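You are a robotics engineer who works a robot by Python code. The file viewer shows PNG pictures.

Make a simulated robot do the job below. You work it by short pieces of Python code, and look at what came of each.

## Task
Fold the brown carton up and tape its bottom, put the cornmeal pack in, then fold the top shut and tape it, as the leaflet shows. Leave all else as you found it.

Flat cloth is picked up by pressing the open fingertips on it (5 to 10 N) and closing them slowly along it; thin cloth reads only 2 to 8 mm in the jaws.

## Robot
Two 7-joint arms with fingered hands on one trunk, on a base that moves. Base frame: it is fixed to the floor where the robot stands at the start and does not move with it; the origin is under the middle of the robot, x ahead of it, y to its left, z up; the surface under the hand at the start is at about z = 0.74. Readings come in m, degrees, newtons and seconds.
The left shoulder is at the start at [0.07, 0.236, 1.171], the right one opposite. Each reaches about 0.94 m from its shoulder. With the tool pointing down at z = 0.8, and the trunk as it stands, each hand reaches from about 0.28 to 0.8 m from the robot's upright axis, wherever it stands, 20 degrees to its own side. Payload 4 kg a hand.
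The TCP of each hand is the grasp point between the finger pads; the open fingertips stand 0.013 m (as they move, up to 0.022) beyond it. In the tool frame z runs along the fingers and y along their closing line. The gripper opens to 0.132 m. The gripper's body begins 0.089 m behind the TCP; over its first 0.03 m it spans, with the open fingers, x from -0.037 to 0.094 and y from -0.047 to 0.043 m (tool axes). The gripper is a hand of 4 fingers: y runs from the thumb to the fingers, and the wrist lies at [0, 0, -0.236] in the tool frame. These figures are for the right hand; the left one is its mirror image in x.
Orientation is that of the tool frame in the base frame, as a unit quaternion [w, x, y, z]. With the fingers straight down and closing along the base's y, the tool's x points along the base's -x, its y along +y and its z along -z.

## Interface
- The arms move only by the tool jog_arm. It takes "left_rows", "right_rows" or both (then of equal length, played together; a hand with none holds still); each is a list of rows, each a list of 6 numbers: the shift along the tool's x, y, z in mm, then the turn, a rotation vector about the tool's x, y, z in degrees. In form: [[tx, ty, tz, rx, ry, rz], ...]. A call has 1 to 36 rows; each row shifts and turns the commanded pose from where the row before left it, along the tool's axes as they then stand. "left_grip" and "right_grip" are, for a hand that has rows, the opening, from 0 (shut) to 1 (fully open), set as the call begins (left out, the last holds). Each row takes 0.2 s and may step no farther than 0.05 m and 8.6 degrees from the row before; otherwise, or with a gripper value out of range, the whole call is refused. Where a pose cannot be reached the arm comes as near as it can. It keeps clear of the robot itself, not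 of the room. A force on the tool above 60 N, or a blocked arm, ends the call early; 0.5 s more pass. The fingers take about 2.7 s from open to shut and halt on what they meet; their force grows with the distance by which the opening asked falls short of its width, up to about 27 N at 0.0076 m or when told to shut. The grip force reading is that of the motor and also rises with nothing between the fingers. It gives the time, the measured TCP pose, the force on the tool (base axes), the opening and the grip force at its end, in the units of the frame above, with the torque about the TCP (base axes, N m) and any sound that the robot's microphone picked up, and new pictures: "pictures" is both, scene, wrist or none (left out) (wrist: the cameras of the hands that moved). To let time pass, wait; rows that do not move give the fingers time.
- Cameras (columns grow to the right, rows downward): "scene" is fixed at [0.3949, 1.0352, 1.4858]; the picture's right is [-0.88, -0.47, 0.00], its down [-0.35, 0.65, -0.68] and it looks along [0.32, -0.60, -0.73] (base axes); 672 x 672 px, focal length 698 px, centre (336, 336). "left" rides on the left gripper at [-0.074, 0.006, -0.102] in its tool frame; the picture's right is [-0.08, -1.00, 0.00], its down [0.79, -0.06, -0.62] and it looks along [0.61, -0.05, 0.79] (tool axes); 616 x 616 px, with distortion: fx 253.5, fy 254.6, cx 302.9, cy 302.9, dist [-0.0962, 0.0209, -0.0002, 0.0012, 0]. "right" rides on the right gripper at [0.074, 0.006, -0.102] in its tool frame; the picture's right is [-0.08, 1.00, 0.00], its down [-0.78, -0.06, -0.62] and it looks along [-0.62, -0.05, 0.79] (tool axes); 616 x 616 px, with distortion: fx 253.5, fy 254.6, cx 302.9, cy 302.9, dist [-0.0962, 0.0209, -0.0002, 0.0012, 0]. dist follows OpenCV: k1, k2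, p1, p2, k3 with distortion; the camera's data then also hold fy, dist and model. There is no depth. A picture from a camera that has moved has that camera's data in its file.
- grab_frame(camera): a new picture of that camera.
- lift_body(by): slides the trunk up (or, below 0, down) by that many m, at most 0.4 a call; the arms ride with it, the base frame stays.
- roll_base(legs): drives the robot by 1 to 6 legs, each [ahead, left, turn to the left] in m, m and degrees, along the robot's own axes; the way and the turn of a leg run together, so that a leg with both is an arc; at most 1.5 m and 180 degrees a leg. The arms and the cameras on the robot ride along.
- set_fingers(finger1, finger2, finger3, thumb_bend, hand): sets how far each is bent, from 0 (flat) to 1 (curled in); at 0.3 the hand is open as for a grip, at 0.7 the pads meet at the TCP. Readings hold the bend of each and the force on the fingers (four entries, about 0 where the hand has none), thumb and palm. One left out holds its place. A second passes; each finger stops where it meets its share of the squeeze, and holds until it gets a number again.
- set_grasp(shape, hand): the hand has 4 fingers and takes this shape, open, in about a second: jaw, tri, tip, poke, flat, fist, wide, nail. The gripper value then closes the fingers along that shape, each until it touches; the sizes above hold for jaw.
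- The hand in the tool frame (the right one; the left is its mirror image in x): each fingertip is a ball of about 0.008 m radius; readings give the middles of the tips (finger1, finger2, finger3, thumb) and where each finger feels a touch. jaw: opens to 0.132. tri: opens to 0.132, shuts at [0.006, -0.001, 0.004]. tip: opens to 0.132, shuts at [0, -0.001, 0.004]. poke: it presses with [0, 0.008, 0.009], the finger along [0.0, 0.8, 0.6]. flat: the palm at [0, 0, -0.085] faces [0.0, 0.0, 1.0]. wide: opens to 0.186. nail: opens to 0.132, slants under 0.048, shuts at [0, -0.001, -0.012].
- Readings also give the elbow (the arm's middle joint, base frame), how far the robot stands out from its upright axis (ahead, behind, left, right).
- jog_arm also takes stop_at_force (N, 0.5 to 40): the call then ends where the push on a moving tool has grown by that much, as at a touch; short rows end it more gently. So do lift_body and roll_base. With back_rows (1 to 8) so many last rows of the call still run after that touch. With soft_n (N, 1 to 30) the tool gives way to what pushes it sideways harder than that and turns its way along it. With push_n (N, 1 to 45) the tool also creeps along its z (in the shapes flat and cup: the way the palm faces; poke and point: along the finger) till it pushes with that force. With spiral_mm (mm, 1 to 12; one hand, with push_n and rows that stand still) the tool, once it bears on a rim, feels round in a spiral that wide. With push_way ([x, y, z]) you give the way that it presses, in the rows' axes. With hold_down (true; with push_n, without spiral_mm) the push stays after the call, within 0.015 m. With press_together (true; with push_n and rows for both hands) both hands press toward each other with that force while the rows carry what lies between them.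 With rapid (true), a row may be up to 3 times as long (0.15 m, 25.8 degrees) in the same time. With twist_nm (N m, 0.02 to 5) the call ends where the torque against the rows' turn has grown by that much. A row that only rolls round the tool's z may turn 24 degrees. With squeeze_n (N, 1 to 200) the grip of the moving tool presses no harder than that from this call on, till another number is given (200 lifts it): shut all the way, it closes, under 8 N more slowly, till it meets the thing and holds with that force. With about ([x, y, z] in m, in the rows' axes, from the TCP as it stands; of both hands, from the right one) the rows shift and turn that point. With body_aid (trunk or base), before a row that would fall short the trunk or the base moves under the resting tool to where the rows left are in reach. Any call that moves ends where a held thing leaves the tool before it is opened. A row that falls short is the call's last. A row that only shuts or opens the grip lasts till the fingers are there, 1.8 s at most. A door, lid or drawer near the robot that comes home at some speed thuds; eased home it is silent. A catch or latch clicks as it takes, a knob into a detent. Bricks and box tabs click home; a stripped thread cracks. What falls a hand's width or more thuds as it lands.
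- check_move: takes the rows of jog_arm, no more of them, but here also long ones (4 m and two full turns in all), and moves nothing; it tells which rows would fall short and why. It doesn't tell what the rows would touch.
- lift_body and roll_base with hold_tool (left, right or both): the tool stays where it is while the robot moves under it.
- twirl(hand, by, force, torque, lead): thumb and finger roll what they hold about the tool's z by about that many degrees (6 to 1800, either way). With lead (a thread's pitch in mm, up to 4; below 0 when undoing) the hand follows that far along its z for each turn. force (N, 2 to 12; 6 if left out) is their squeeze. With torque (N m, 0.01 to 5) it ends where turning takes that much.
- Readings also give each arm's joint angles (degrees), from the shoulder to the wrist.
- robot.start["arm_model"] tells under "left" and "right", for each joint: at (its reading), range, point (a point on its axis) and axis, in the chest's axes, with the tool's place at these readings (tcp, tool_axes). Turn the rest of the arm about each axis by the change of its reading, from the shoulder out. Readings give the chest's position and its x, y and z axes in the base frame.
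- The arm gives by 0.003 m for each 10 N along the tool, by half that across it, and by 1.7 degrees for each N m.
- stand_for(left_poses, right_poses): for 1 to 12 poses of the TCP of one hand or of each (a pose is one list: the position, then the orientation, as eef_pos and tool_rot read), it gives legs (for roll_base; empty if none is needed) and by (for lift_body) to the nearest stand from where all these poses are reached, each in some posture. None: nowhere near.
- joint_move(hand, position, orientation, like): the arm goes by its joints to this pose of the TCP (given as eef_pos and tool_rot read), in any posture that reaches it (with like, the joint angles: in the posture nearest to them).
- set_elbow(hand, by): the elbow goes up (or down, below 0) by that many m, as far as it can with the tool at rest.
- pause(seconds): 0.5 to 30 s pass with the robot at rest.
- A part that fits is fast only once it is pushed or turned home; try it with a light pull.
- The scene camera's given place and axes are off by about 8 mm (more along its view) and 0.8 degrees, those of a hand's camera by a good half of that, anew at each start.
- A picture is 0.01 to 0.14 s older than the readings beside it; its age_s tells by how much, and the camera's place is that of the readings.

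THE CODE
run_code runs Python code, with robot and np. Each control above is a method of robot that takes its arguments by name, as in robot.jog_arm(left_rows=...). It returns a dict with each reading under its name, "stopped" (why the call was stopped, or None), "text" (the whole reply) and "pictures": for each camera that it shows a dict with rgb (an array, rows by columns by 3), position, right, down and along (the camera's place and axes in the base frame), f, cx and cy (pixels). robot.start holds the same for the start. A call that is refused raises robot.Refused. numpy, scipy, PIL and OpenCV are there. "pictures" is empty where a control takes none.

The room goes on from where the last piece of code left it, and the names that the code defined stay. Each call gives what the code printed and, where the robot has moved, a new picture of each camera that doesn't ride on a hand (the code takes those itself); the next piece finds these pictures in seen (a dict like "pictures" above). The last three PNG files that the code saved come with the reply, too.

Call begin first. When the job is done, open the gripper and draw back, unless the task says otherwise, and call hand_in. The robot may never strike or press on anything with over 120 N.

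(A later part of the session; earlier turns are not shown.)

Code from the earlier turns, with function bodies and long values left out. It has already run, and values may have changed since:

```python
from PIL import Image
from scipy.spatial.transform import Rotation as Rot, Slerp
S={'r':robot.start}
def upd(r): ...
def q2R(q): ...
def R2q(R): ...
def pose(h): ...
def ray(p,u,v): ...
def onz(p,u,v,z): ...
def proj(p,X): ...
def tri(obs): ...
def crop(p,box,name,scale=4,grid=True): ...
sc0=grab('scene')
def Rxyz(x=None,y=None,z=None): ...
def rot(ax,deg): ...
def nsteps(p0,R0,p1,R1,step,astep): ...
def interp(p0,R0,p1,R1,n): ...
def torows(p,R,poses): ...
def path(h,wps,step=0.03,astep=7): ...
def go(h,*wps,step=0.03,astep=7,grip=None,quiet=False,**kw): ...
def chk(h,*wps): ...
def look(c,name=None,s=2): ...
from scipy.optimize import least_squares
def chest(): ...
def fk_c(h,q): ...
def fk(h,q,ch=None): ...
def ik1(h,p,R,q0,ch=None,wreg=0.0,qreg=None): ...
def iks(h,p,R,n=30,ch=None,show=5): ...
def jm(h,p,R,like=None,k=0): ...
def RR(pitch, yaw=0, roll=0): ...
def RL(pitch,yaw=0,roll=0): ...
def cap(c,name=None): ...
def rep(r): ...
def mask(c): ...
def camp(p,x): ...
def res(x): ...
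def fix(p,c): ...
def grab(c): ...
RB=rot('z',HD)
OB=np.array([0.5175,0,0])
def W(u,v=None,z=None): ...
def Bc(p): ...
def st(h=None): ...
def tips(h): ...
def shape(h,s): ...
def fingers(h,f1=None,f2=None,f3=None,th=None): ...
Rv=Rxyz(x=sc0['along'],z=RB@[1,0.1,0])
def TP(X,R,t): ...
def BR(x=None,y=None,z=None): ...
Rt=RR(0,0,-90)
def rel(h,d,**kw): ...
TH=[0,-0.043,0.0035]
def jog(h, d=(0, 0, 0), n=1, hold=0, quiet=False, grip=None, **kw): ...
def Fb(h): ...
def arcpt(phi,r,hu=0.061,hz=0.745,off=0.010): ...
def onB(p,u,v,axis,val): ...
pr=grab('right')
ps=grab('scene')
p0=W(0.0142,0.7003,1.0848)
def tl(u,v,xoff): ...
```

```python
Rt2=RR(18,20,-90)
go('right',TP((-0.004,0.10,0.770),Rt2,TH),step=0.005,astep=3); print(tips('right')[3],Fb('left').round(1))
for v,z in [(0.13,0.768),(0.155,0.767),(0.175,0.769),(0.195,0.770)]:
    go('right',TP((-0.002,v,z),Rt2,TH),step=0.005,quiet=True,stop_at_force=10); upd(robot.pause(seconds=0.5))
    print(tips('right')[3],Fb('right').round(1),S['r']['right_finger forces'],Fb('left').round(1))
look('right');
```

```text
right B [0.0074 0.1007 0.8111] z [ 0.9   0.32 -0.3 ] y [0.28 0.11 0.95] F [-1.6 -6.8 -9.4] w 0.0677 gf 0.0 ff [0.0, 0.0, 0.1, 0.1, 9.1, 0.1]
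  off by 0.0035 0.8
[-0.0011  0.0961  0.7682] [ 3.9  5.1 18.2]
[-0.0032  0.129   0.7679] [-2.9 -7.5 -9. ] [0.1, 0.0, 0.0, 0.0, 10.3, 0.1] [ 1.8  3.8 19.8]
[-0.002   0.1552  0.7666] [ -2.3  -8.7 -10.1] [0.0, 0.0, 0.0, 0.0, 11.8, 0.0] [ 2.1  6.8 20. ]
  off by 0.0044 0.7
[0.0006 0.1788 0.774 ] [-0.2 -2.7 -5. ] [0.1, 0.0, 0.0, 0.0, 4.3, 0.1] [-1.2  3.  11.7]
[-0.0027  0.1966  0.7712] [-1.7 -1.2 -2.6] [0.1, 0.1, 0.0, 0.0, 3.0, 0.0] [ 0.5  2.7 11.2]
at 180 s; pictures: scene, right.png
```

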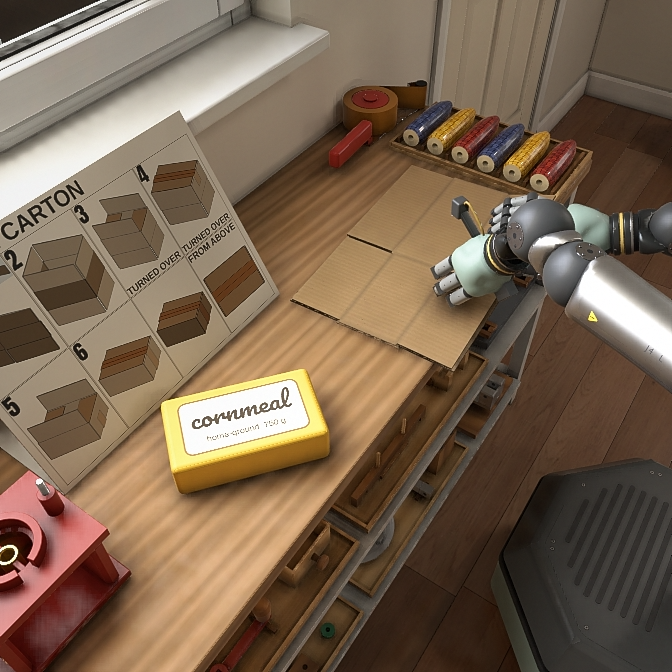

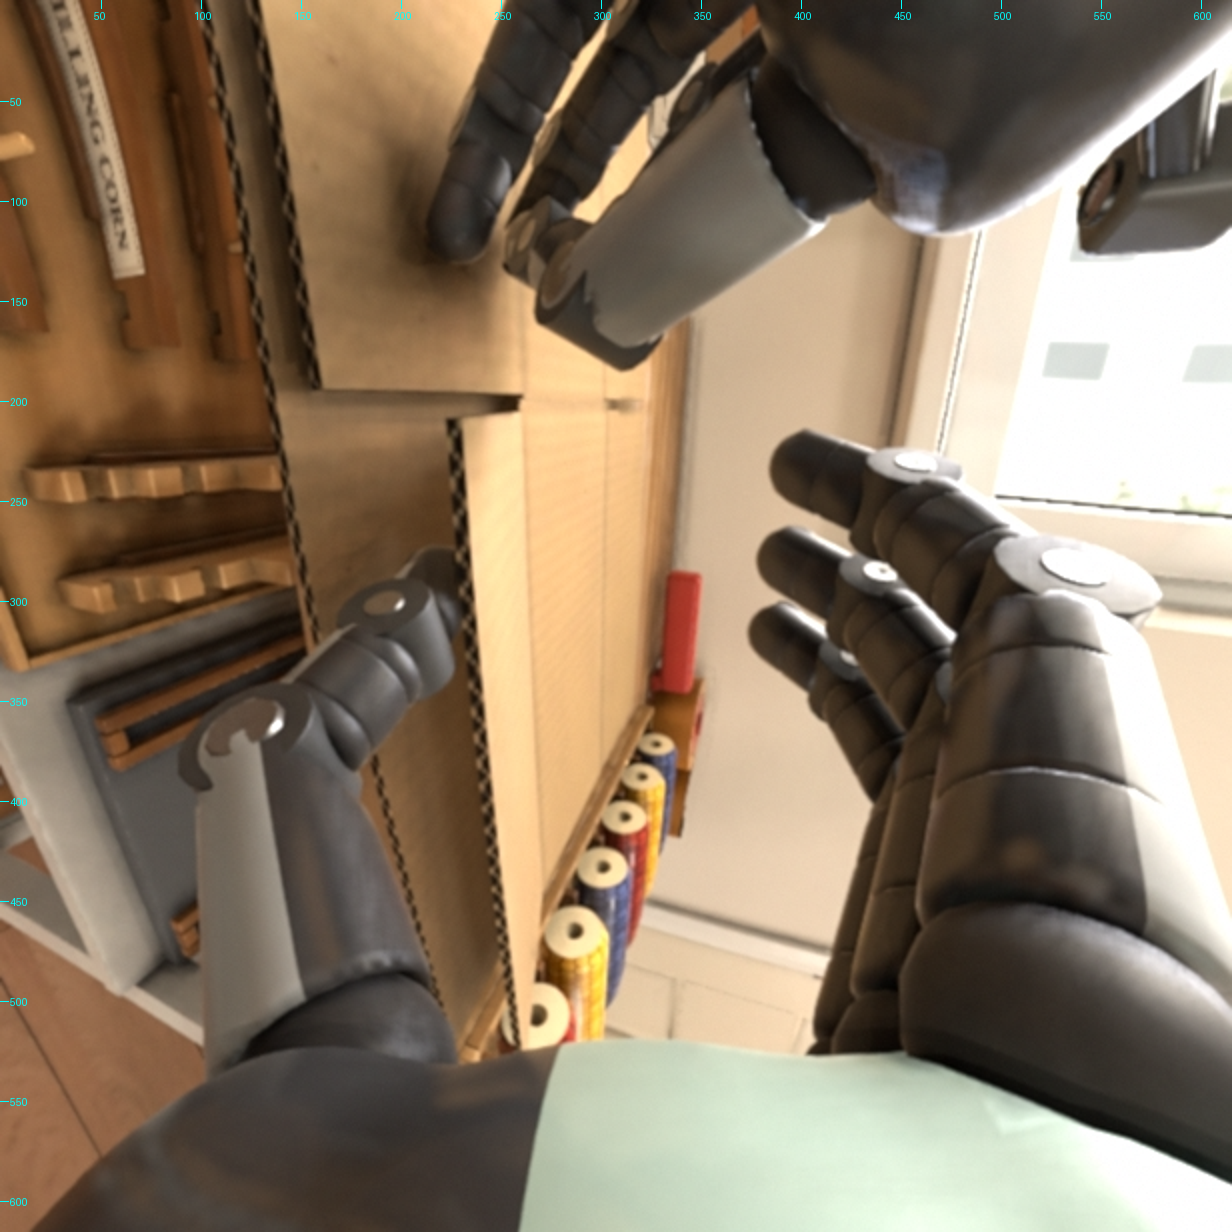

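```python
p,R=pose('left'); t3=np.array(S['r']['left_fingertips'][2])
def turn(h,axis,deg,about=(0,0,0),n=None,shift=(0,0,0),quiet=False,**kw):
    # turn the commanded pose about a bench-frame axis through a tool point
    p,R=pose(h); a={'u':[1,0,0],'v':[0,1,0],'z':[0,0,1]}.get(axis) if isinstance(axis,str) else axis
    Q=rot(RB@np.array(a,float),deg); X=p+R@np.array(about,float); n=n or max(1,int(np.ceil(abs(deg)/3)))
    ps=[]
    for i in range(1,n+1):
        Ri=rot(RB@np.array(a,float),deg*i/n)@R; ps.append((X+RB@np.array(shift,float)*i/n-Ri@np.array(about,float),Ri))
    r=upd(robot.jog_arm(**{h+'_rows':torows(p,R,ps)},**kw)); rep(r)
    if not quiet: st(h)
    return r
turn('left','u',-12,about=t3); print(tips('left'))
def arc2(phi,r,v=0.198): 
    x=arcpt(phi,r,hu=0.061,hz=0.755,off=0.010); x[1]=v; return x
for phi in [30,40,50,60,70]:
    go('right',TP(arc2(phi,0.066),RR(18-0.5*(phi-22),20,-90),TH),step=0.004,quiet=True,stop_at_force=10); upd(robot.pause(seconds=0.5))
    print(phi,tips('right')[3],Fb('right').round(1),S['r']['right_finger forces'],Fb('left').round(1))
look('right');
```

```text
left B [0.0442 0.2846 0.7712] z [ 0.52 -0.41 -0.75] y [ 0.43  0.88 -0.19] F [-0.7  3.5  9.6] w 0.0 gf 26.9 ff [0.1, 0.0, 9.7, 0.0, 0.0, 0.1]
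[[0.0606 0.2749 0.7856]
 [0.0525 0.2919 0.7629]
 [0.0211 0.2825 0.7606]
 [0.0443 0.286  0.7715]]
30 [-0.0018  0.1984  0.7782] [ 0.5 -2.6 -5. ] [0.0, 0.1, 0.0, 0.1, 4.7, 0.0] [-0.9  3.6 10.6]
40 [0.0051 0.1984 0.7904] [-0.7 -0.1 -7. ] [0.0, 0.0, 0.1, 0.1, 5.1, 0.0] [ 0.2  2.6 10.6]
50 [0.011  0.1975 0.7999] [-0.6  0.7 -5.3] [0.0, 0.1, 0.0, 0.0, 4.6, 0.0] [ 0.6  0.3 10. ]
60 [0.0184 0.2001 0.8076] [-2.  -1.1 -5.1] [0.1, 0.0, 0.0, 0.1, 4.7, 0.0] [ 0.5  1.4 10.1]
70 [0.029  0.1971 0.8152] [-4.1  1.  -3. ] [0.0, 0.1, 0.0, 0.0, 4.8, 0.0] [ 3.5 -1.3  8.9]
at 192 s; pictures: scene, right.png
```

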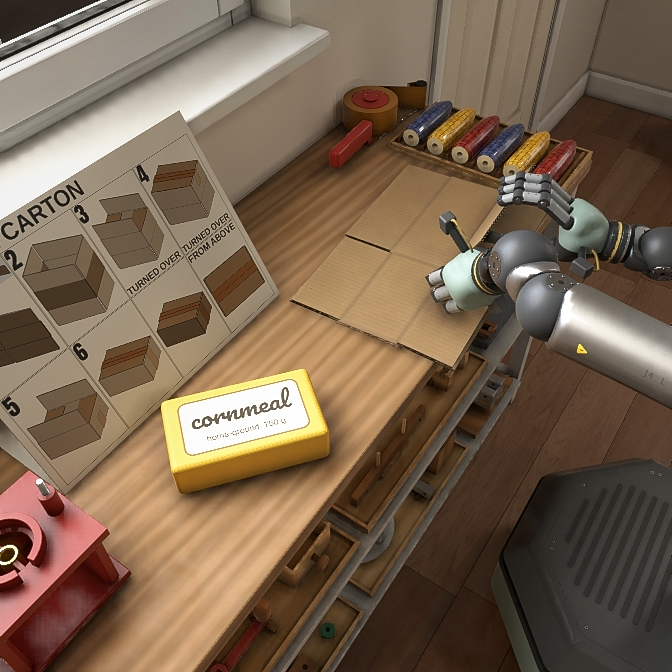

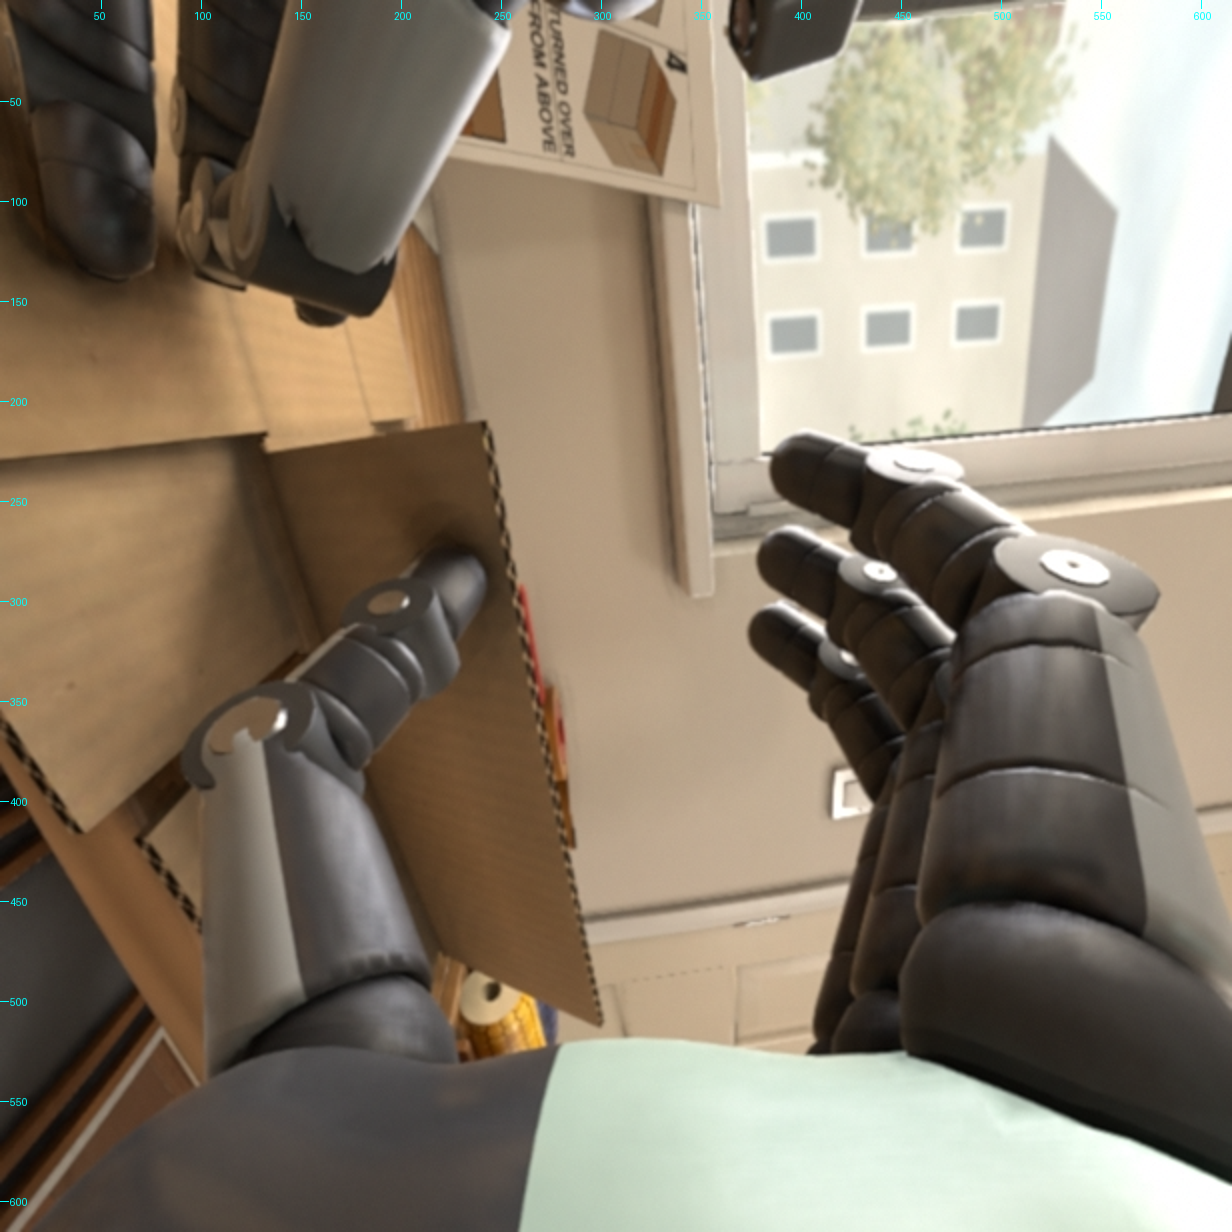

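```python
for phi in [62,54,46,38,30,22]:
    go('right',TP(arc2(phi,0.066),RR(18-0.5*(phi-22),20,-90),TH),step=0.004,quiet=True); upd(robot.pause(seconds=0.5))
    print(phi,tips('right')[3],Fb('right').round(1),S['r']['right_finger forces'],Fb('left').round(1))
pr=look('right');
```

```text
62 [0.0226 0.1984 0.8079] [-2.2 -1.8 -1.6] [0.0, 0.0, 0.0, 0.1, 2.9, 0.0] [2.3 0.9 8.6]
54 [0.0137 0.197  0.8038] [ 0.3 -0.6 -1.9] [0.0, 0.0, 0.0, 0.1, 1.5, 0.0] [ 1.  -0.4  8.8]
46 [0.0069 0.1983 0.7947] [0.2 0.  0.5] [0.1, 0.0, 0.1, 0.0, 0.3, 0.1] [ 1.  -0.4  7.7]
38 [0.0056 0.2001 0.7869] [0.4 0.6 1.7] [0.1, 0.1, 0.0, 0.0, 0.0, 0.1] [1.8 0.3 7.8]
30 [-0.0034  0.1991  0.7798] [ 0.5 -0.  -1. ] [0.0, 0.0, 0.1, 0.0, 0.0, 0.0] [ 2.1 -0.4  8.6]
22 [-0.0036  0.1999  0.7696] [ 0.2  0.4 -0.4] [0.1, 0.0, 0.1, 0.0, 0.0, 0.0] [0.3 0.4 8.9]
at 204 s; pictures: scene, right.png
```

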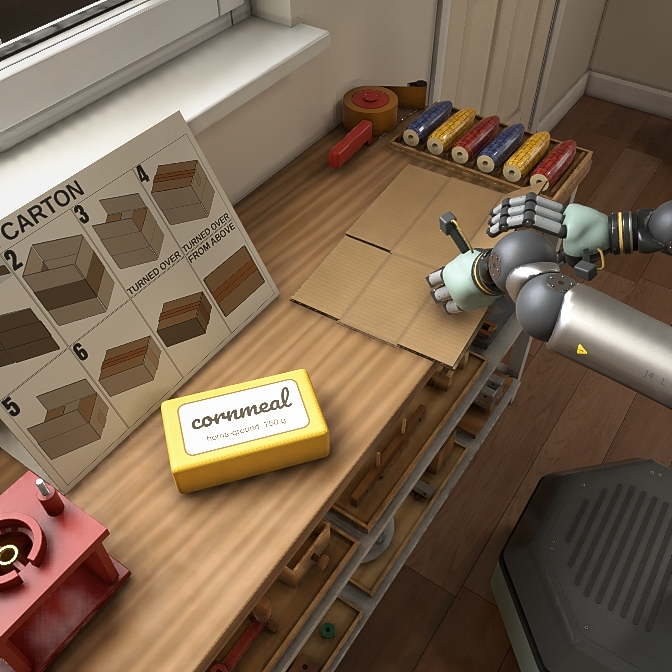

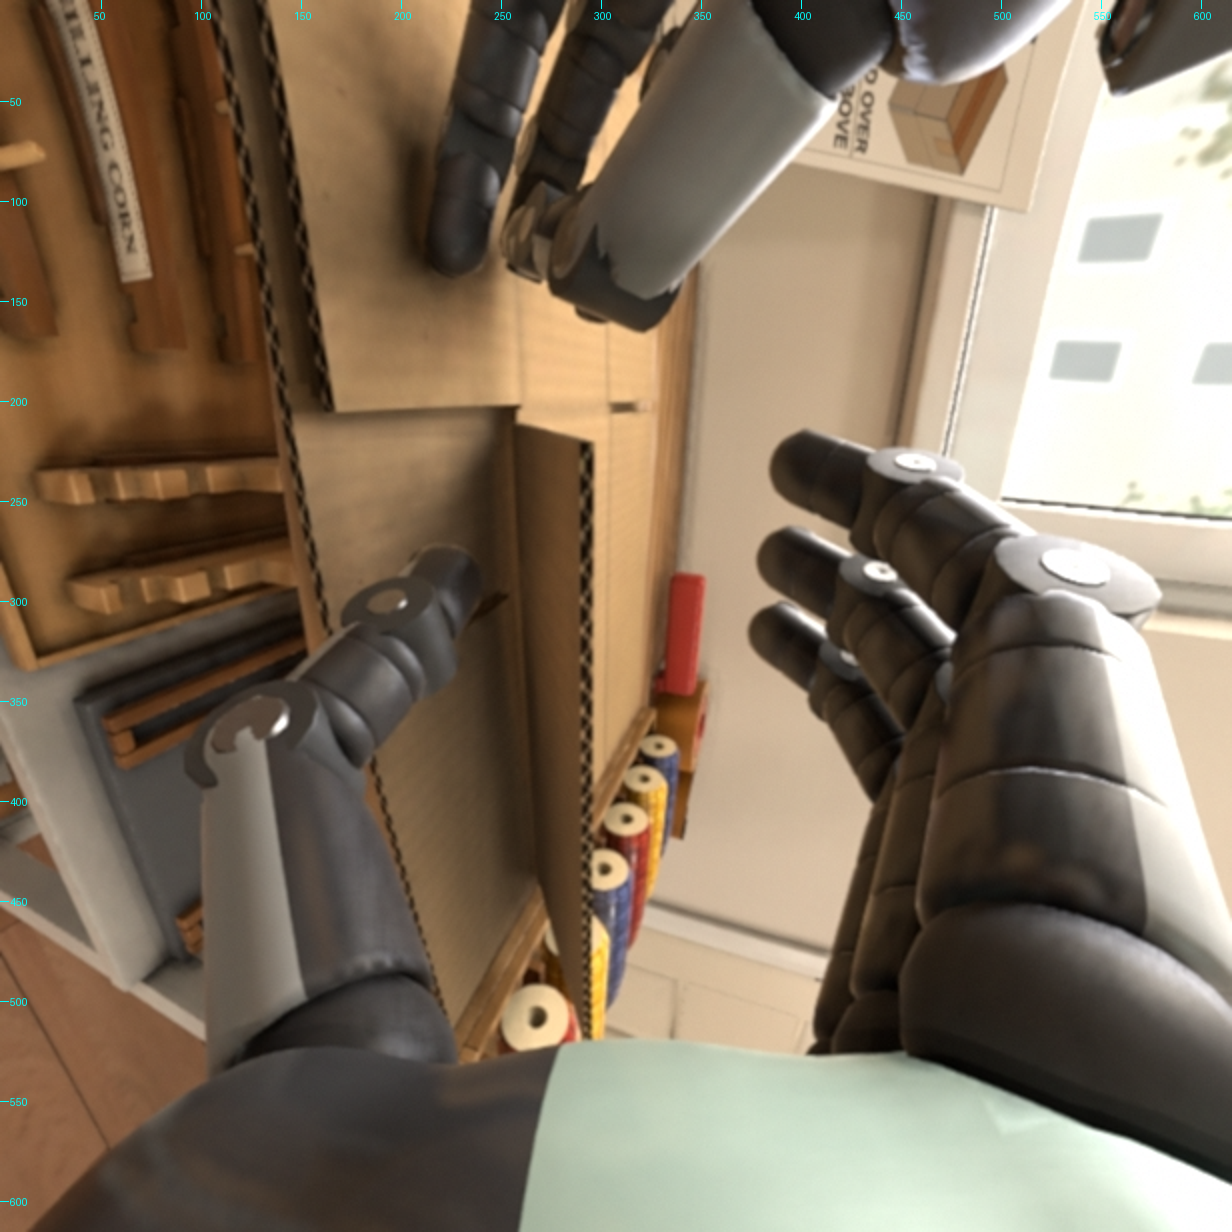

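```python
rel('right',[-0.05,-0.02,0.0],quiet=True)
go('right',(W(-0.07,0.03,0.88),RR(40,20,-90)),quiet=True)
rel('left',[0,0,0.05],quiet=True)
go('left',(W(0.05,0.33,0.92),RL(45,-10,0)),grip=1)
pl=look('left'); pr=look('right'); ps=grab('scene')
```

```text
off by 0.0046 0.4
left B [0.0489 0.3299 0.9202] z [ 0.69 -0.13 -0.71] y [ 0.18  0.98 -0.  ] F [ 1.  -0.4 -0.5] w 0.132 gf 0.2 ff [0.0, 0.1, 0.0, 0.0, 0.0, 0.0]
at 212 s; pictures: scene, left.png, right.png
```

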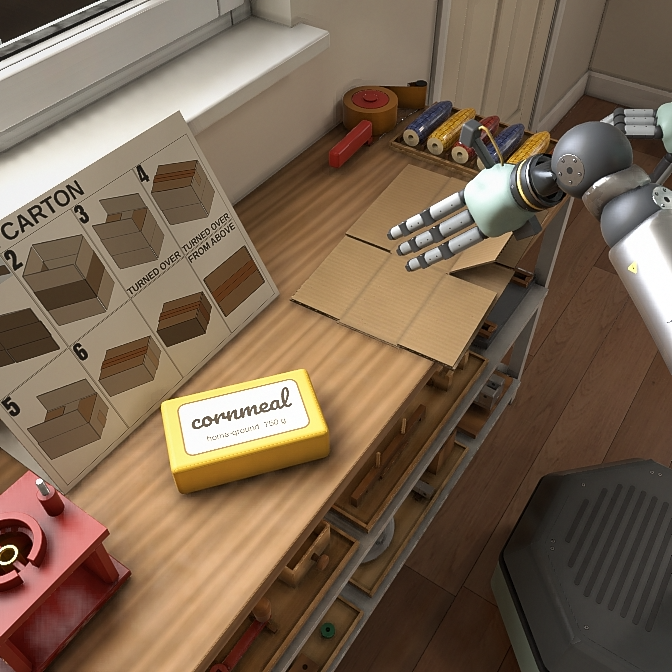

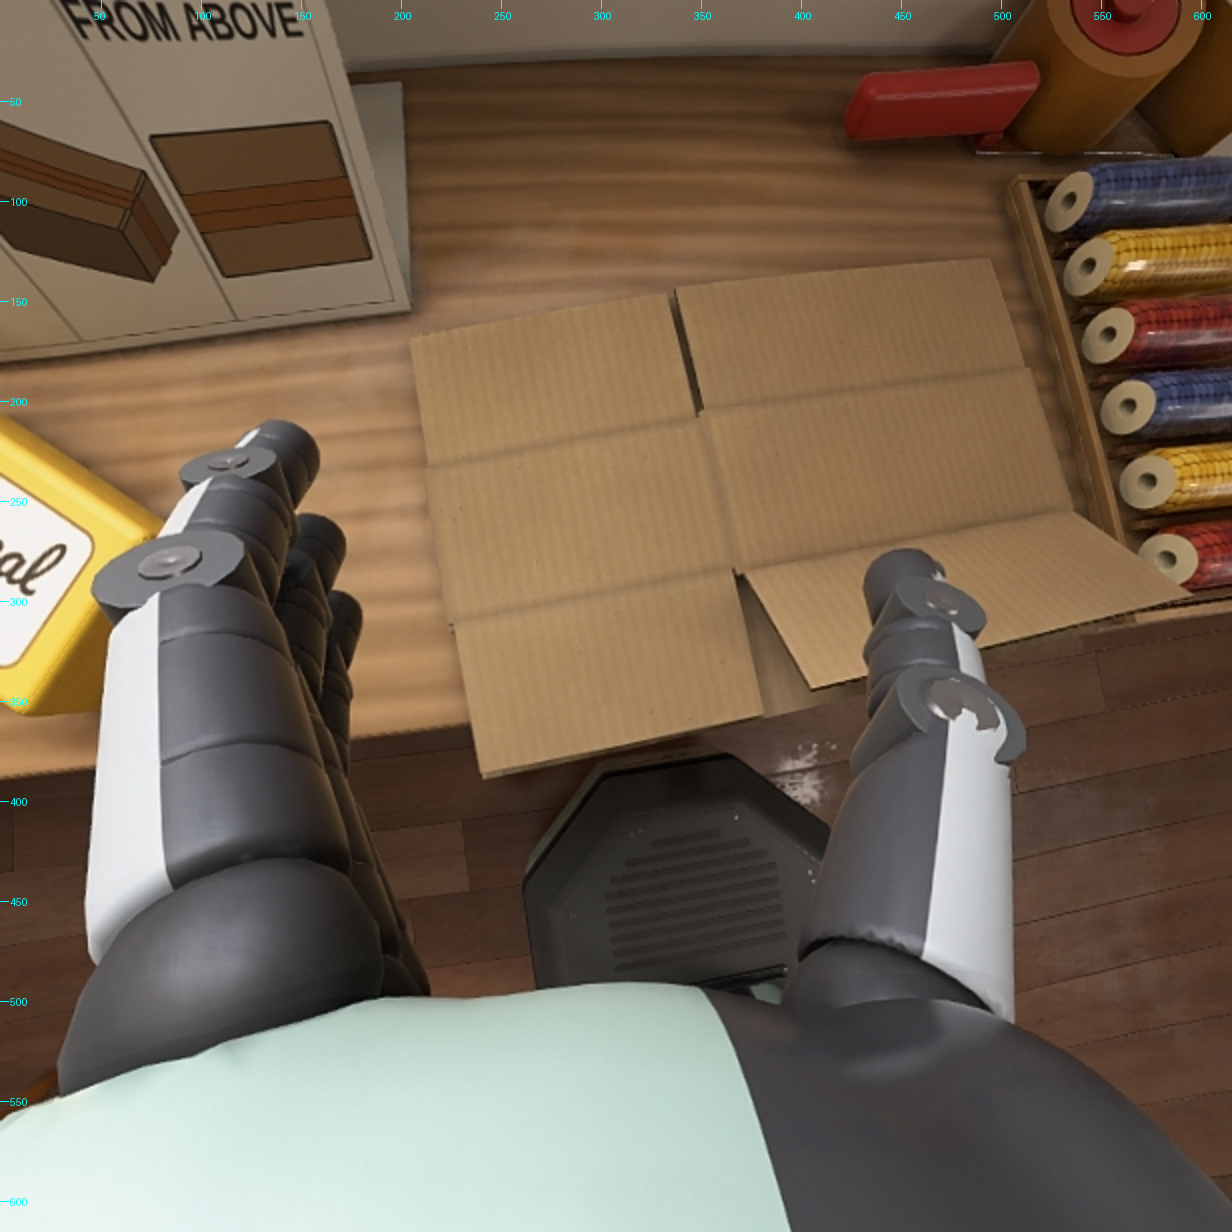

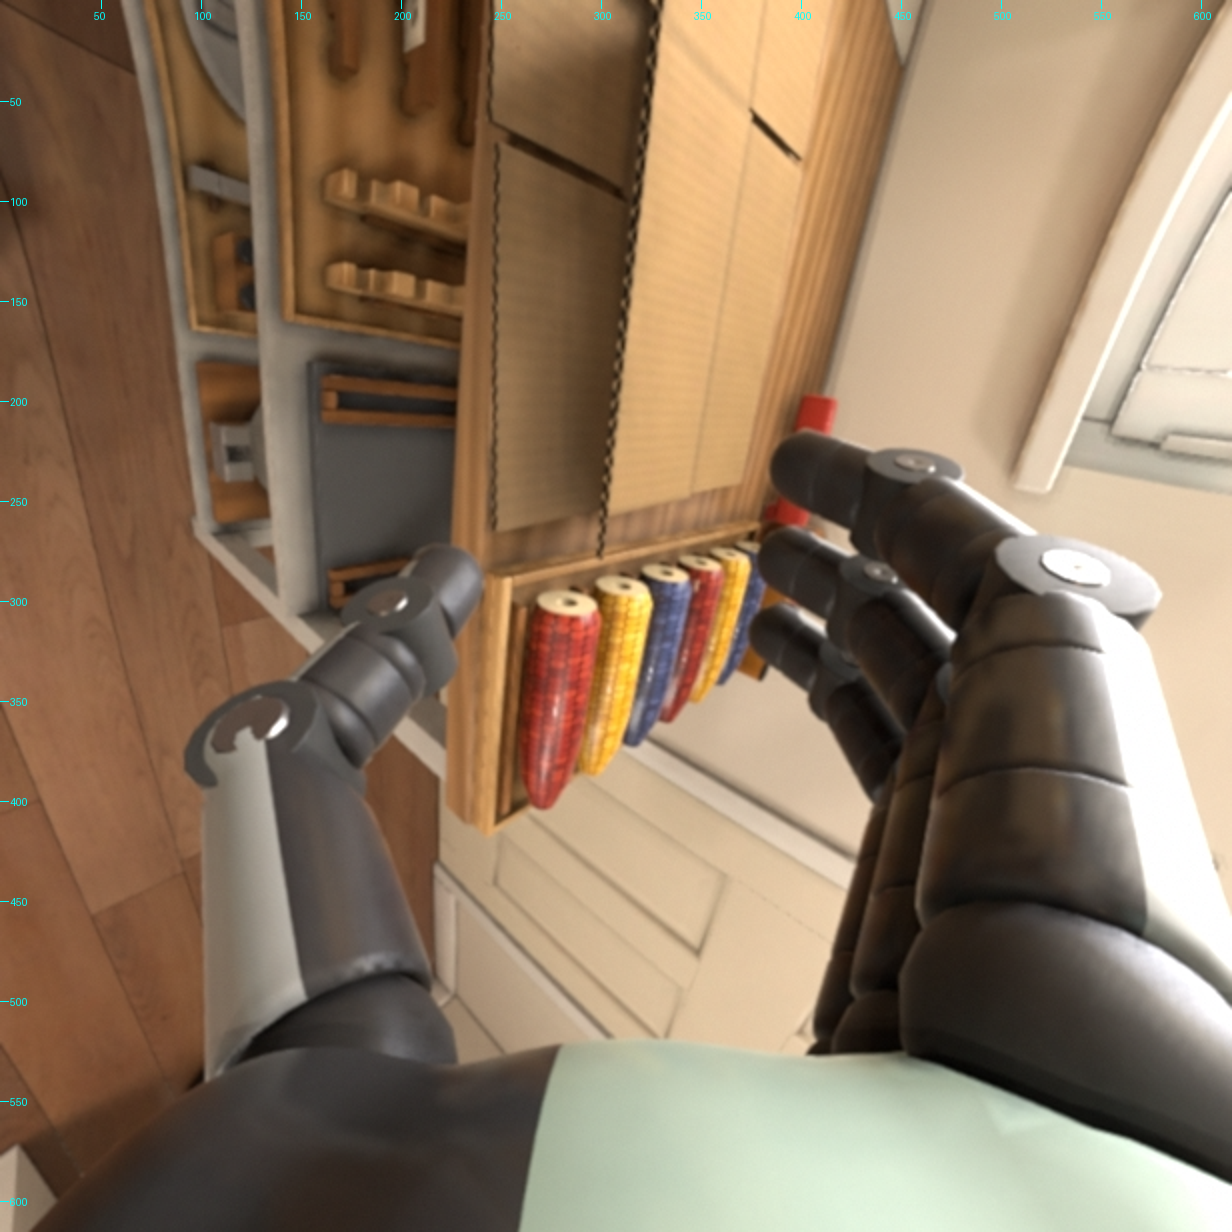

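```python
from PIL import ImageDraw
DIM=dict(L=0.242,W=0.162,H=0.100,F=0.083,g=0.003)
# walls 0 (long),1 (short),2 (long),3 (short); ends: 'b' (z=H, bottom, taped first), 't' (z=0, top)
def cpts(c):
    L,Wd,H,F,g=[c.get(k,DIM[k]) for k in 'LWHFg']; th=np.radians(c['th'])
    C=np.array([[0,0,0],[L,0,0],[L+Wd*np.cos(th),Wd*np.sin(th),0],[Wd*np.cos(th),Wd*np.sin(th),0]]); out={}
    for i in range(4):
        A,B_=C[i],C[(i+1)%4]; d=(B_-A)/np.linalg.norm(B_-A); n=np.array([-d[1],d[0],0])
        for e,z,s in (('b',H,1),('t',0,-1)):
            Z=np.array([0,0,z]); out[f'{e}c{i}']=A+Z
            a=np.radians(c.get(f'{e}{i}',0)); f=np.array([0,0,s])*np.cos(a)+n*np.sin(a)
            out[f'{e}{i}r0']=A+Z+g*d; out[f'{e}{i}r1']=B_+Z-g*d
            out[f'{e}{i}e0']=A+Z+g*d+F*f; out[f'{e}{i}e1']=B_+Z-g*d+F*f
    return {k:c['o']+c['R']@v for k,v in out.items()}   # bench frame
def overlay(p,c,name,scale=2,box=None,labels=False):
    n=p['rgb'].shape[0]; box=box or (0,0,n,n); crop(p,box,name,scale); im=Image.open(name); d=ImageDraw.Draw(im); q=cpts(c)
    def seg(a,b,col):
        X=np.array([W(q[a]+(q[b]-q[a])*t) for t in np.linspace(0,1,12)]); z=(X-p['position'])@p['along']
        ok=z/np.linalg.norm(X-p['position'],axis=1)>0.5
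        if ok.sum()<2: return
        uv=(proj(p,X[ok])-box[:2]+0.5)*scale; d.line([tuple(x) for x in uv],fill=col,width=1)
    for i in range(4):
        seg(f'bc{i}',f'tc{i}',(0,255,0))
        for e,col in (('b',(255,0,255)),('t',(0,160,255))):
            seg(f'{e}c{i}',f'{e}c{(i+1)%4}',(0,255,0))
            for a,b in (('r0','e0'),('e0','e1'),('e1','r1')): seg(f'{e}{i}{a}',f'{e}{i}{b}',col)
    if labels:
        for k in q:
            if k[1]=='c' or k[2]=='e':
                uv=(proj(p,W(q[k]))-box[:2]+0.5)*scale
                if np.abs(uv).max()<3000: d.text(tuple(uv),k,fill=(255,255,0))
    im.save(name)
def fitc(c,obs,free,tilt=False,zfix=True):
    # obs: (picture,point name,u,v)
    def mk(x):
        d=dict(c); d['o']=c['o']+x[:3]; d['R']=Rot.from_rotvec(x[3:6]).as_matrix()@c['R']
        for k,val in zip(free,x[6:]): d[k]=c.get(k,DIM.get(k,0))+val
        return d
    def f(x):
        q=cpts(mk(x)); r=[proj(p,W(q[k]))-[u,v] for p,k,u,v in obs]
        pri=[x[2]*(3000 if zfix else 10),x[3]*(3 if tilt else 3000),x[4]*(3 if tilt else 3000)]+[v*(0.01 if k not in DIM else 100) for k,v in zip(free,x[6:])]
        return np.r_[np.concatenate(r),pri]
    s=least_squares(f,np.zeros(6+len(free)),loss='soft_l1',f_scale=1.5,x_scale=[.01]*6+[5 if k not in DIM else .01 for k in free]); d=mk(s.x)
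    print('res',np.linalg.norm(f(s.x)[:2*len(obs)].reshape(-1,2),axis=1).round(1)); print('o',d['o'],'x',d['R'][:,0],'z',d['R'][:,2],{k:round(float(d[k]),4) for k in free}); return d
c0=dict(o=np.array([0.161,0.41,0.747]),R=Rxyz(x=[0,-1,0],z=[-1,0,0]),th=3,b2=-45)
obs=[(pl,'t3e1',205,168.5),(pl,'t3e0',333,146.5),(pl,'t2e1',338,144),(pl,'t2e0',494,128.5),(pl,'tc3',350,206),(pl,'tc2',515,184),(pl,'bc3',367,285),(pl,'b2e1',406,343),(pl,'b2e0',597,296),(pl,'b3e0',381,357),(pl,'b3e1',241,387),(pl,'bc0',225,313),(pl,'tc0',212,233),
 (ps,'t3e1',290.5,299),(ps,'t2e0',409,166),(ps,'b3e1',452,366),(ps,'t3e0',345,236),(ps,'bc3',450,273),(ps,'b2e1',499,261),
 (pr,'b2e0',300,278),(pr,'b1e1',247,265),(pr,'b1e0',248,70),(pr,'b0e1',245,61)]
c1=fitc(c0,obs,['th','b2','L','W','H','F','b1'],zfix=False,tilt=True)
overlay(pl,c1,'a.png'); overlay(pr,c1,'b.png')
for k,v in cpts(c1).items():
    if k[0]=='b': print(k,v)
```

```text
res [0.1 1.5 0.9 1.9 0.3 1.3 1.6 1.1 3.9 1.2 0.5 0.8 0.4 0.5 1.5 2.6 1.1 2.8 5.3 1.1 1.5 1.2 2.3]
o [0.1564 0.4145 0.7474] x [ 0.0741 -0.9972 -0.008 ] z [-0.9972 -0.0741 -0.0092] {'th': 3.3141, 'b2': -39.116, 'L': 0.2407, 'W': 0.1695, 'H': 0.0984, 'F': 0.0851, 'b1': -0.3238}
bc0 [0.0582 0.4072 0.7465]
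b0r0 [0.0584 0.4043 0.7465]
b0r1 [0.0758 0.1702 0.7446]
b0e0 [-0.0265  0.3979  0.7457]
b0e1 [-0.0091  0.1639  0.7438]
bc1 [0.0761 0.1673 0.7446]
b1r0 [0.0763 0.1643 0.7447]
b1r1 [0.0883 0.0014 0.7529]
b1e0 [-0.0086  0.1579  0.7435]
b1e1 [ 0.0034 -0.005   0.7516]
bc2 [ 0.0885 -0.0016  0.753 ]
b2r0 [0.0883 0.0014 0.7531]
b2r1 [0.0709 0.2354 0.7549]
b2e0 [ 0.022  -0.004   0.8062]
b2e1 [0.0046 0.23   0.808 ]
bc3 [0.0707 0.2384 0.755 ]
b3r0 [0.0705 0.2414 0.7548]
b3r1 [0.0584 0.4043 0.7467]
b3e0 [-0.0144  0.235   0.754 ]
b3e1 [-0.0265  0.398   0.7459]
at 212 s; pictures: a.png, b.png
```

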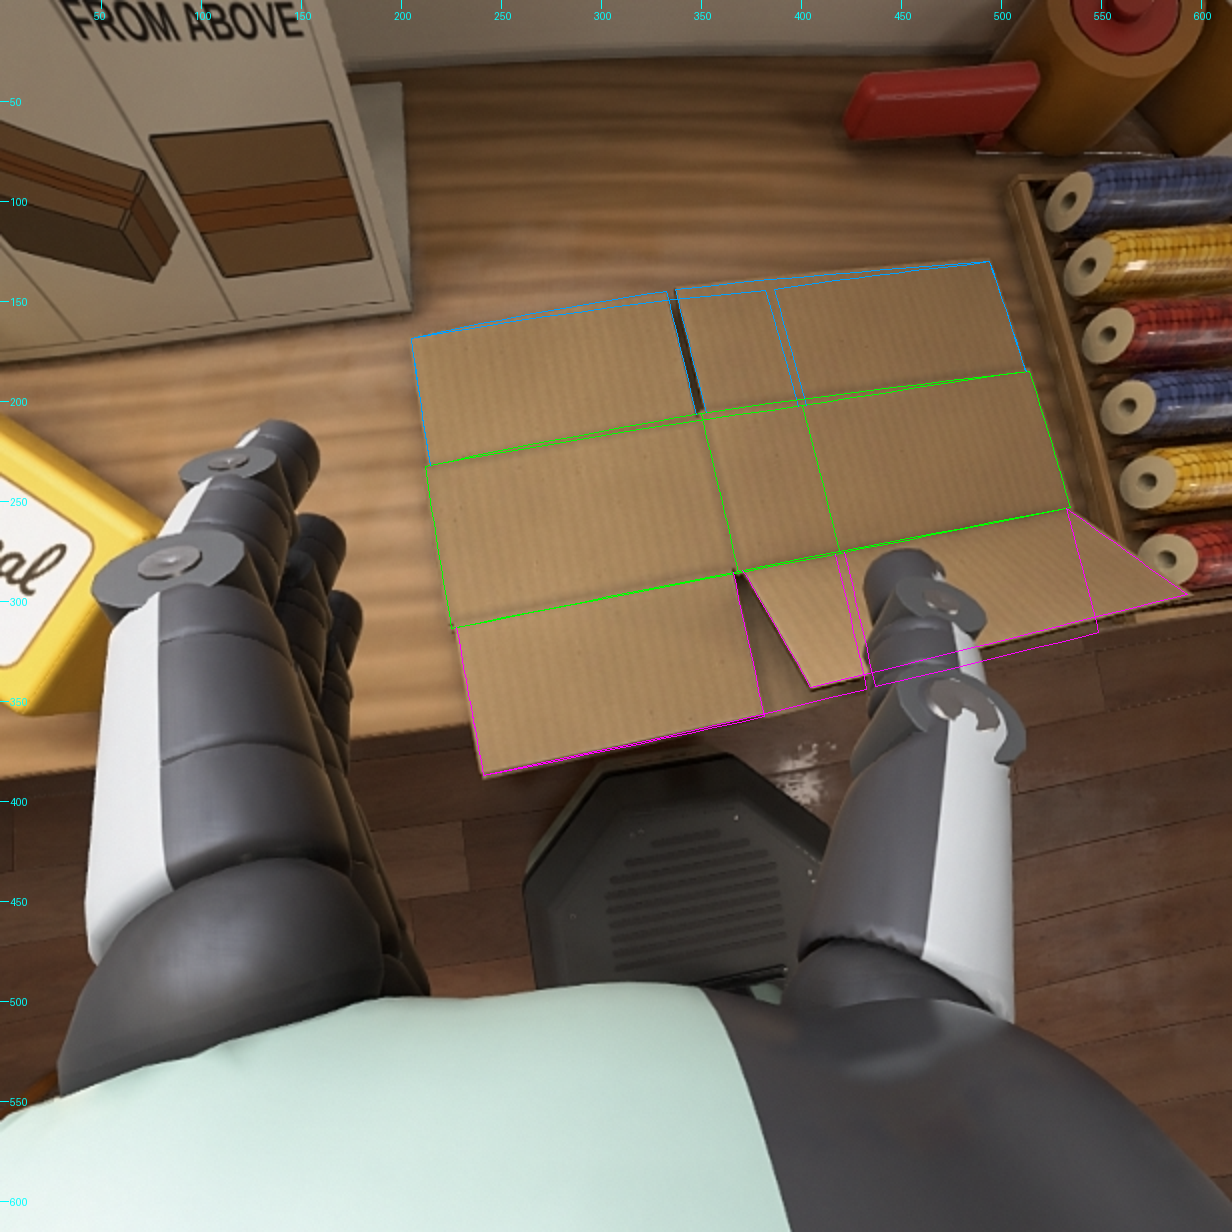

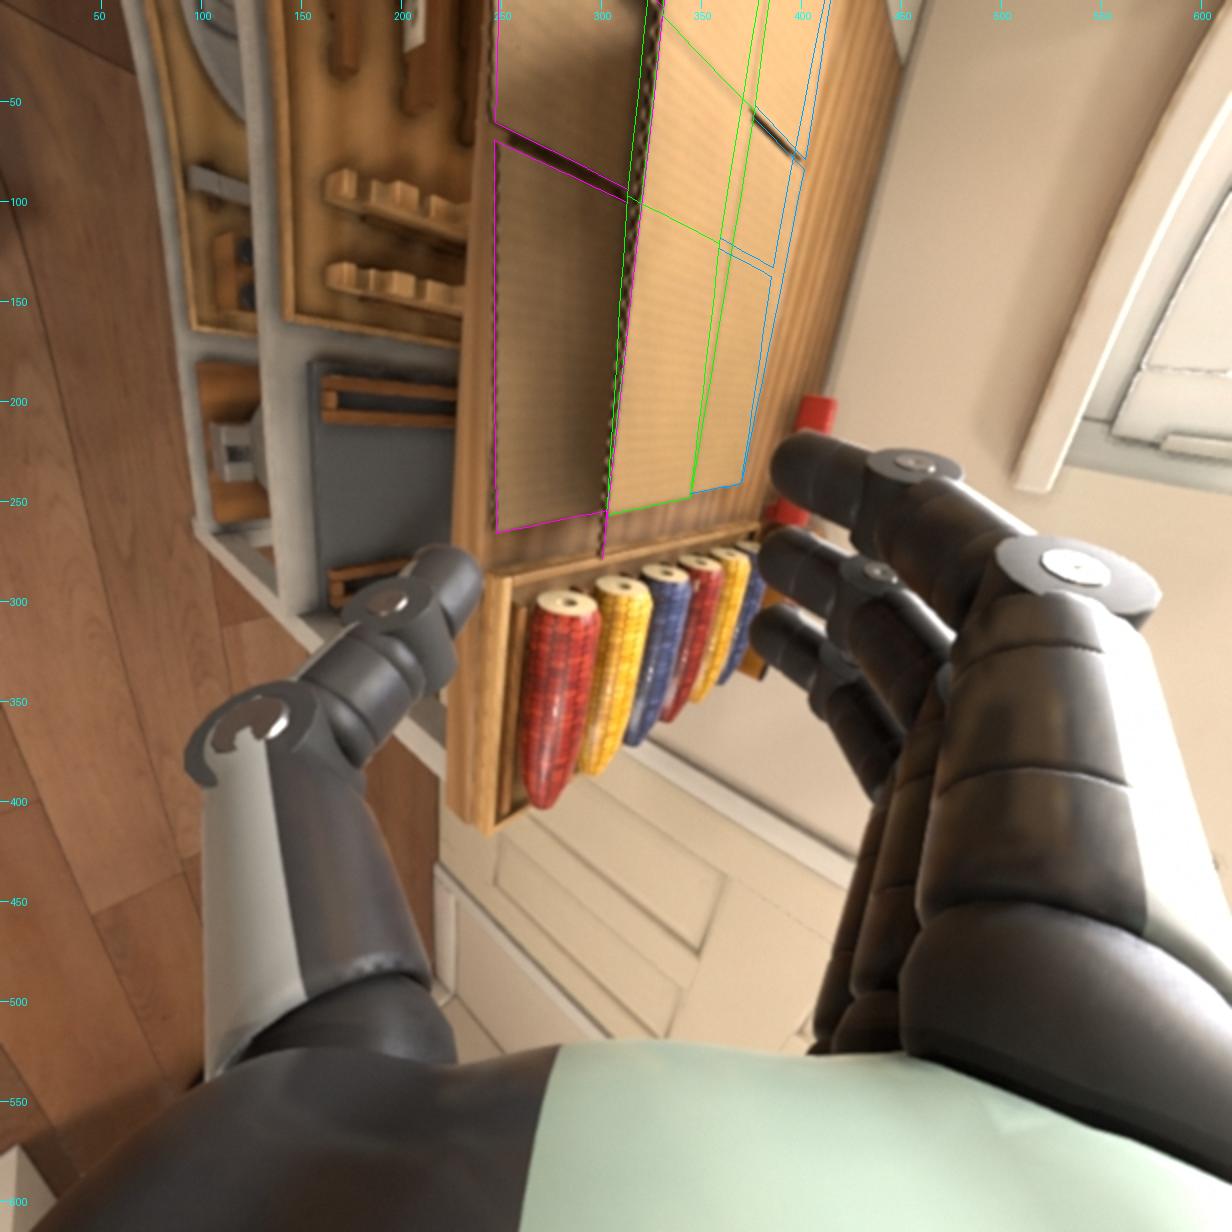

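```python
DIM.update(L=0.241,W=0.168,H=0.099,F=0.085)
FB={0:[(0.1035,-0.013),(0.09,-0.028),(0.064,-0.052),(0.029,-0.09)],0.3:[(0.074,0.005),(0.068,-0.014),(0.056,-0.046),(0.029,-0.09)],0.5:[(0.041,0.005),(0.051,-0.011),(0.054,-0.045),(0.029,-0.09)],0.7:[(0.008,0.005),(0.023,-0.008),(0.037,-0.039),(0.029,-0.09)],1.0:[(-0.022,-0.044),(-0.008,-0.03),(0.022,-0.035),(0.029,-0.09)]}
TB={0:[(-0.095,-0.008),(-0.087,-0.025),(-0.066,-0.05),(-0.038,-0.087)],0.3:[(-0.076,0.004),(-0.072,-0.013),(-0.059,-0.044),(-0.038,-0.087)],0.5:[(-0.043,0.004),(-0.049,-0.015),(-0.06,-0.046),(-0.038,-0.087)],0.7:[(-0.01,0.004),(-0.022,-0.012),(-0.044,-0.038),(-0.038,-0.087)],1.0:[(0.022,-0.044),(0.008,-0.028),(-0.024,-0.033),(-0.038,-0.087)]}
def lerpB(T,b):
    ks=sorted(T); A=np.array([T[k] for k in ks]); return np.array([[np.interp(b,ks,A[:,i,j]) for j in range(2)] for i in range(4)])
def hsph(h,fb=0.3,tb=0.3):
    s=1 if h=='right' else -1; out=[]
    fb=[fb]*3 if np.isscalar(fb) else fb
    for x,T,b in [(0.023*s,FB,fb[0]),(0,FB,fb[1]),(-0.023*s,FB,fb[2]),(0,TB,tb)]:
        J=lerpB(T,b)
        for i in range(3):
            for t in np.linspace(0,1,4)[:-1]:
                y,z=J[i]+(J[i+1]-J[i])*t; out.append([x,y,z,0.008+0.0012*(i+t)])
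    out+=[[0,0,-0.128,0.046],[0.015,0.02,-0.11,0.026],[-0.015,0.02,-0.11,0.026],[0,0,-0.18,0.04],[0,0,-0.236,0.047],[0.08*s,0.006,-0.108,0.022],[0.055*s,0.004,-0.12,0.014],[-0.05*s,0,-0.155,0.024]]
    return np.array(out)
def hworld(h,p,R,fb=0.3,tb=0.3,q=None):
    A=hsph(h,fb,tb); out=np.c_[(p+A[:,:3]@R.T-OB)@RB,A[:,3]]
    if q is not None:
        pts=(fk(h,q)[2]-OB)@RB
        ex=[list(pts[4]+(pts[3]-pts[4])*t)+[0.05] for t in np.linspace(0,1,7)]
        out=np.vstack([out,ex])
    return out
def sdist(A,B_):
    D=np.linalg.norm(A[:,None,:3]-B_[None,:,:3],axis=2)-A[:,None,3]-B_[None,:,3]; i,j=np.unravel_index(D.argmin(),D.shape); return round(float(D.min()),3),int(i),int(j)
FT0=np.array([0,0.1035,-0.0128])
Rpad=RL(56,4.25,90)
PL=TP((0.0485,0.202,0.756),Rpad,FT0)
o=iks('left',*PL); qL=o[0][1]
def flapframe(c,n):
    q=cpts(c); r0_,r1_,e0=q[n+'r0'],q[n+'r1'],q[n+'e0']; d=(r1_-r0_)/np.linalg.norm(r1_-r0_); f=(e0-r0_)/np.linalg.norm(e0-r0_)
    nin=np.cross(c['R'][:,2],d); a=np.radians(c.get(n,0)); ax=c['R'][:,2]*(1 if n[0]=='b' else -1)
    return r0_,d,f,-(nin*np.cos(a)-ax*np.sin(a))    # root, along hinge, toward edge, outer normal
def pinchpose(c):
    r0_,d,f,no=flapframe(c,'b2'); X=r0_+0.045*d+0.055*f
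    R=RB@Rxyz(y=no,z=-f*np.cos(np.radians(20))+d*np.sin(np.radians(20)))
    return TP(X,R,[0,0,0.004])
qR=None
for th in [3,20,45,70,90,115]:
    p,R=pinchpose(dict(c1,th=th))
    if qR is None: qR=iks('right',p,R)[0][1]
    qR,e=ik1('right',p,R,qR)
    print(th,Bc(p),qR.round(),round(e,4),sdist(hworld('right',p,R,.7,.7,qR),hworld('left',*PL,0,0,qL)))
print(S['r']['right_joint angles'],S['r']['left_joint angles'])
```

```text
40 [  30.   17. -103.   89.   26.  -74.   81.] elbow [0.38 0.53 1.02]
39 [  36.   16. -106.   90.    8.  -76.  101.] elbow [0.41 0.53 1.04]
39 [  28.   16. -101.   89.   32.  -73.   73.] elbow [0.37 0.53 1.02]
37 [ 19.  14. -93.  87.  46. -69.  53.] elbow [0.33 0.52 1.  ]
37 [  43.   14. -110.   90.  -18.  -75.  129.] elbow [0.44 0.51 1.06]
35 [-25.  13.   0. 109. -29. -25.  25.] elbow [ 0.04 -0.06  1.  ]
34 [ 21.  58. -84. 110.  23. -24.  65.] elbow [ 0.21 -0.28  1.12]
34 [ 15.  57. -76. 110.  20. -23.  63.] elbow [ 0.19 -0.27  1.12]
34 [-23.  25. -10. 110. -19. -23.  33.] elbow [ 0.05 -0.12  1.02]
34 [ 10.  57. -70. 110.  17. -23.  61.] elbow [ 0.18 -0.27  1.11]
3 [0.0393 0.0411 0.7891] [-25.  13.   0. 109. -29. -25.  25.] 0.0 (0.06, 41, 41)
20 [0.0381 0.0507 0.8383] [-26.  14.   1. 118. -32. -32.  30.] 0.0 (0.078, 33, 41)
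45 [0.0347 0.0895 0.9005] [-24.  11.  -3. 128. -32. -43.  34.] 0.0 (0.087, 41, 40)
70 [0.0298 0.1508 0.9405] [-23.   4. -13. 133. -21. -55.  22.] 0.0001 (0.091, 35, 40)
90 [0.0254 0.2086 0.9512] [-23.  -1. -28. 131.   8. -57.  -2.] 0.0002 (0.079, 35, 40)
115 [0.0202 0.2802 0.9358] [-20.  -7. -41. 123.  28. -51. -17.] 0.0002 (0.069, 36, 40)
[-28.6, 57.6, -43.6, 138.0, 31.7, -36.9, 22.5] [-7.9, 27.3, -37.7, 131.4, 26.7, -68.2, 99.5]
at 212 s; pictures: none, as the robot has not moved
```

```python
go('right',(W(-0.06,-0.03,0.88),RR(40,20,-90)),quiet=True,grip=0.4)
go('left',(W(-0.05,0.30,0.90),RL(50,0,45)),TP((-0.03,0.20,0.80),Rpad,FT0))
fingers('left',0,0,0,0); upd(robot.pause(seconds=1))
go('left',TP((-0.02,0.197,0.775),Rpad,FT0),step=0.01)
print(tips('left'),S['r']['left_joint angles'])
pl=look('left'); pr=look('right')
```

```text
left B [-0.1098  0.1931  0.7305] z [ 0.56  0.04 -0.83] y [0.83 0.06 0.56] F [-1.2 -0.1  0.6] w 0.132 gf 0.1 ff [0.0, 0.0, 0.0, 0.0, 0.0, 0.0]
left B [-0.0987  0.1912  0.7072] z [ 0.55  0.04 -0.83] y [0.83 0.06 0.56] F [ 0.5 -0.  -0.5] w 0.1849 gf 0.0 ff [0.0, 0.0, 0.0, 0.0, 0.0, 0.1]
[[-0.0182  0.1749  0.7755]
 [-0.0202  0.1968  0.7759]
 [-0.022   0.2202  0.7751]
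 [-0.1814  0.1852  0.6606]] [39.6, 14.3, -117.1, 98.6, 5.0, -85.1, 114.4]
at 221 s; pictures: scene, left.png, right.png
```

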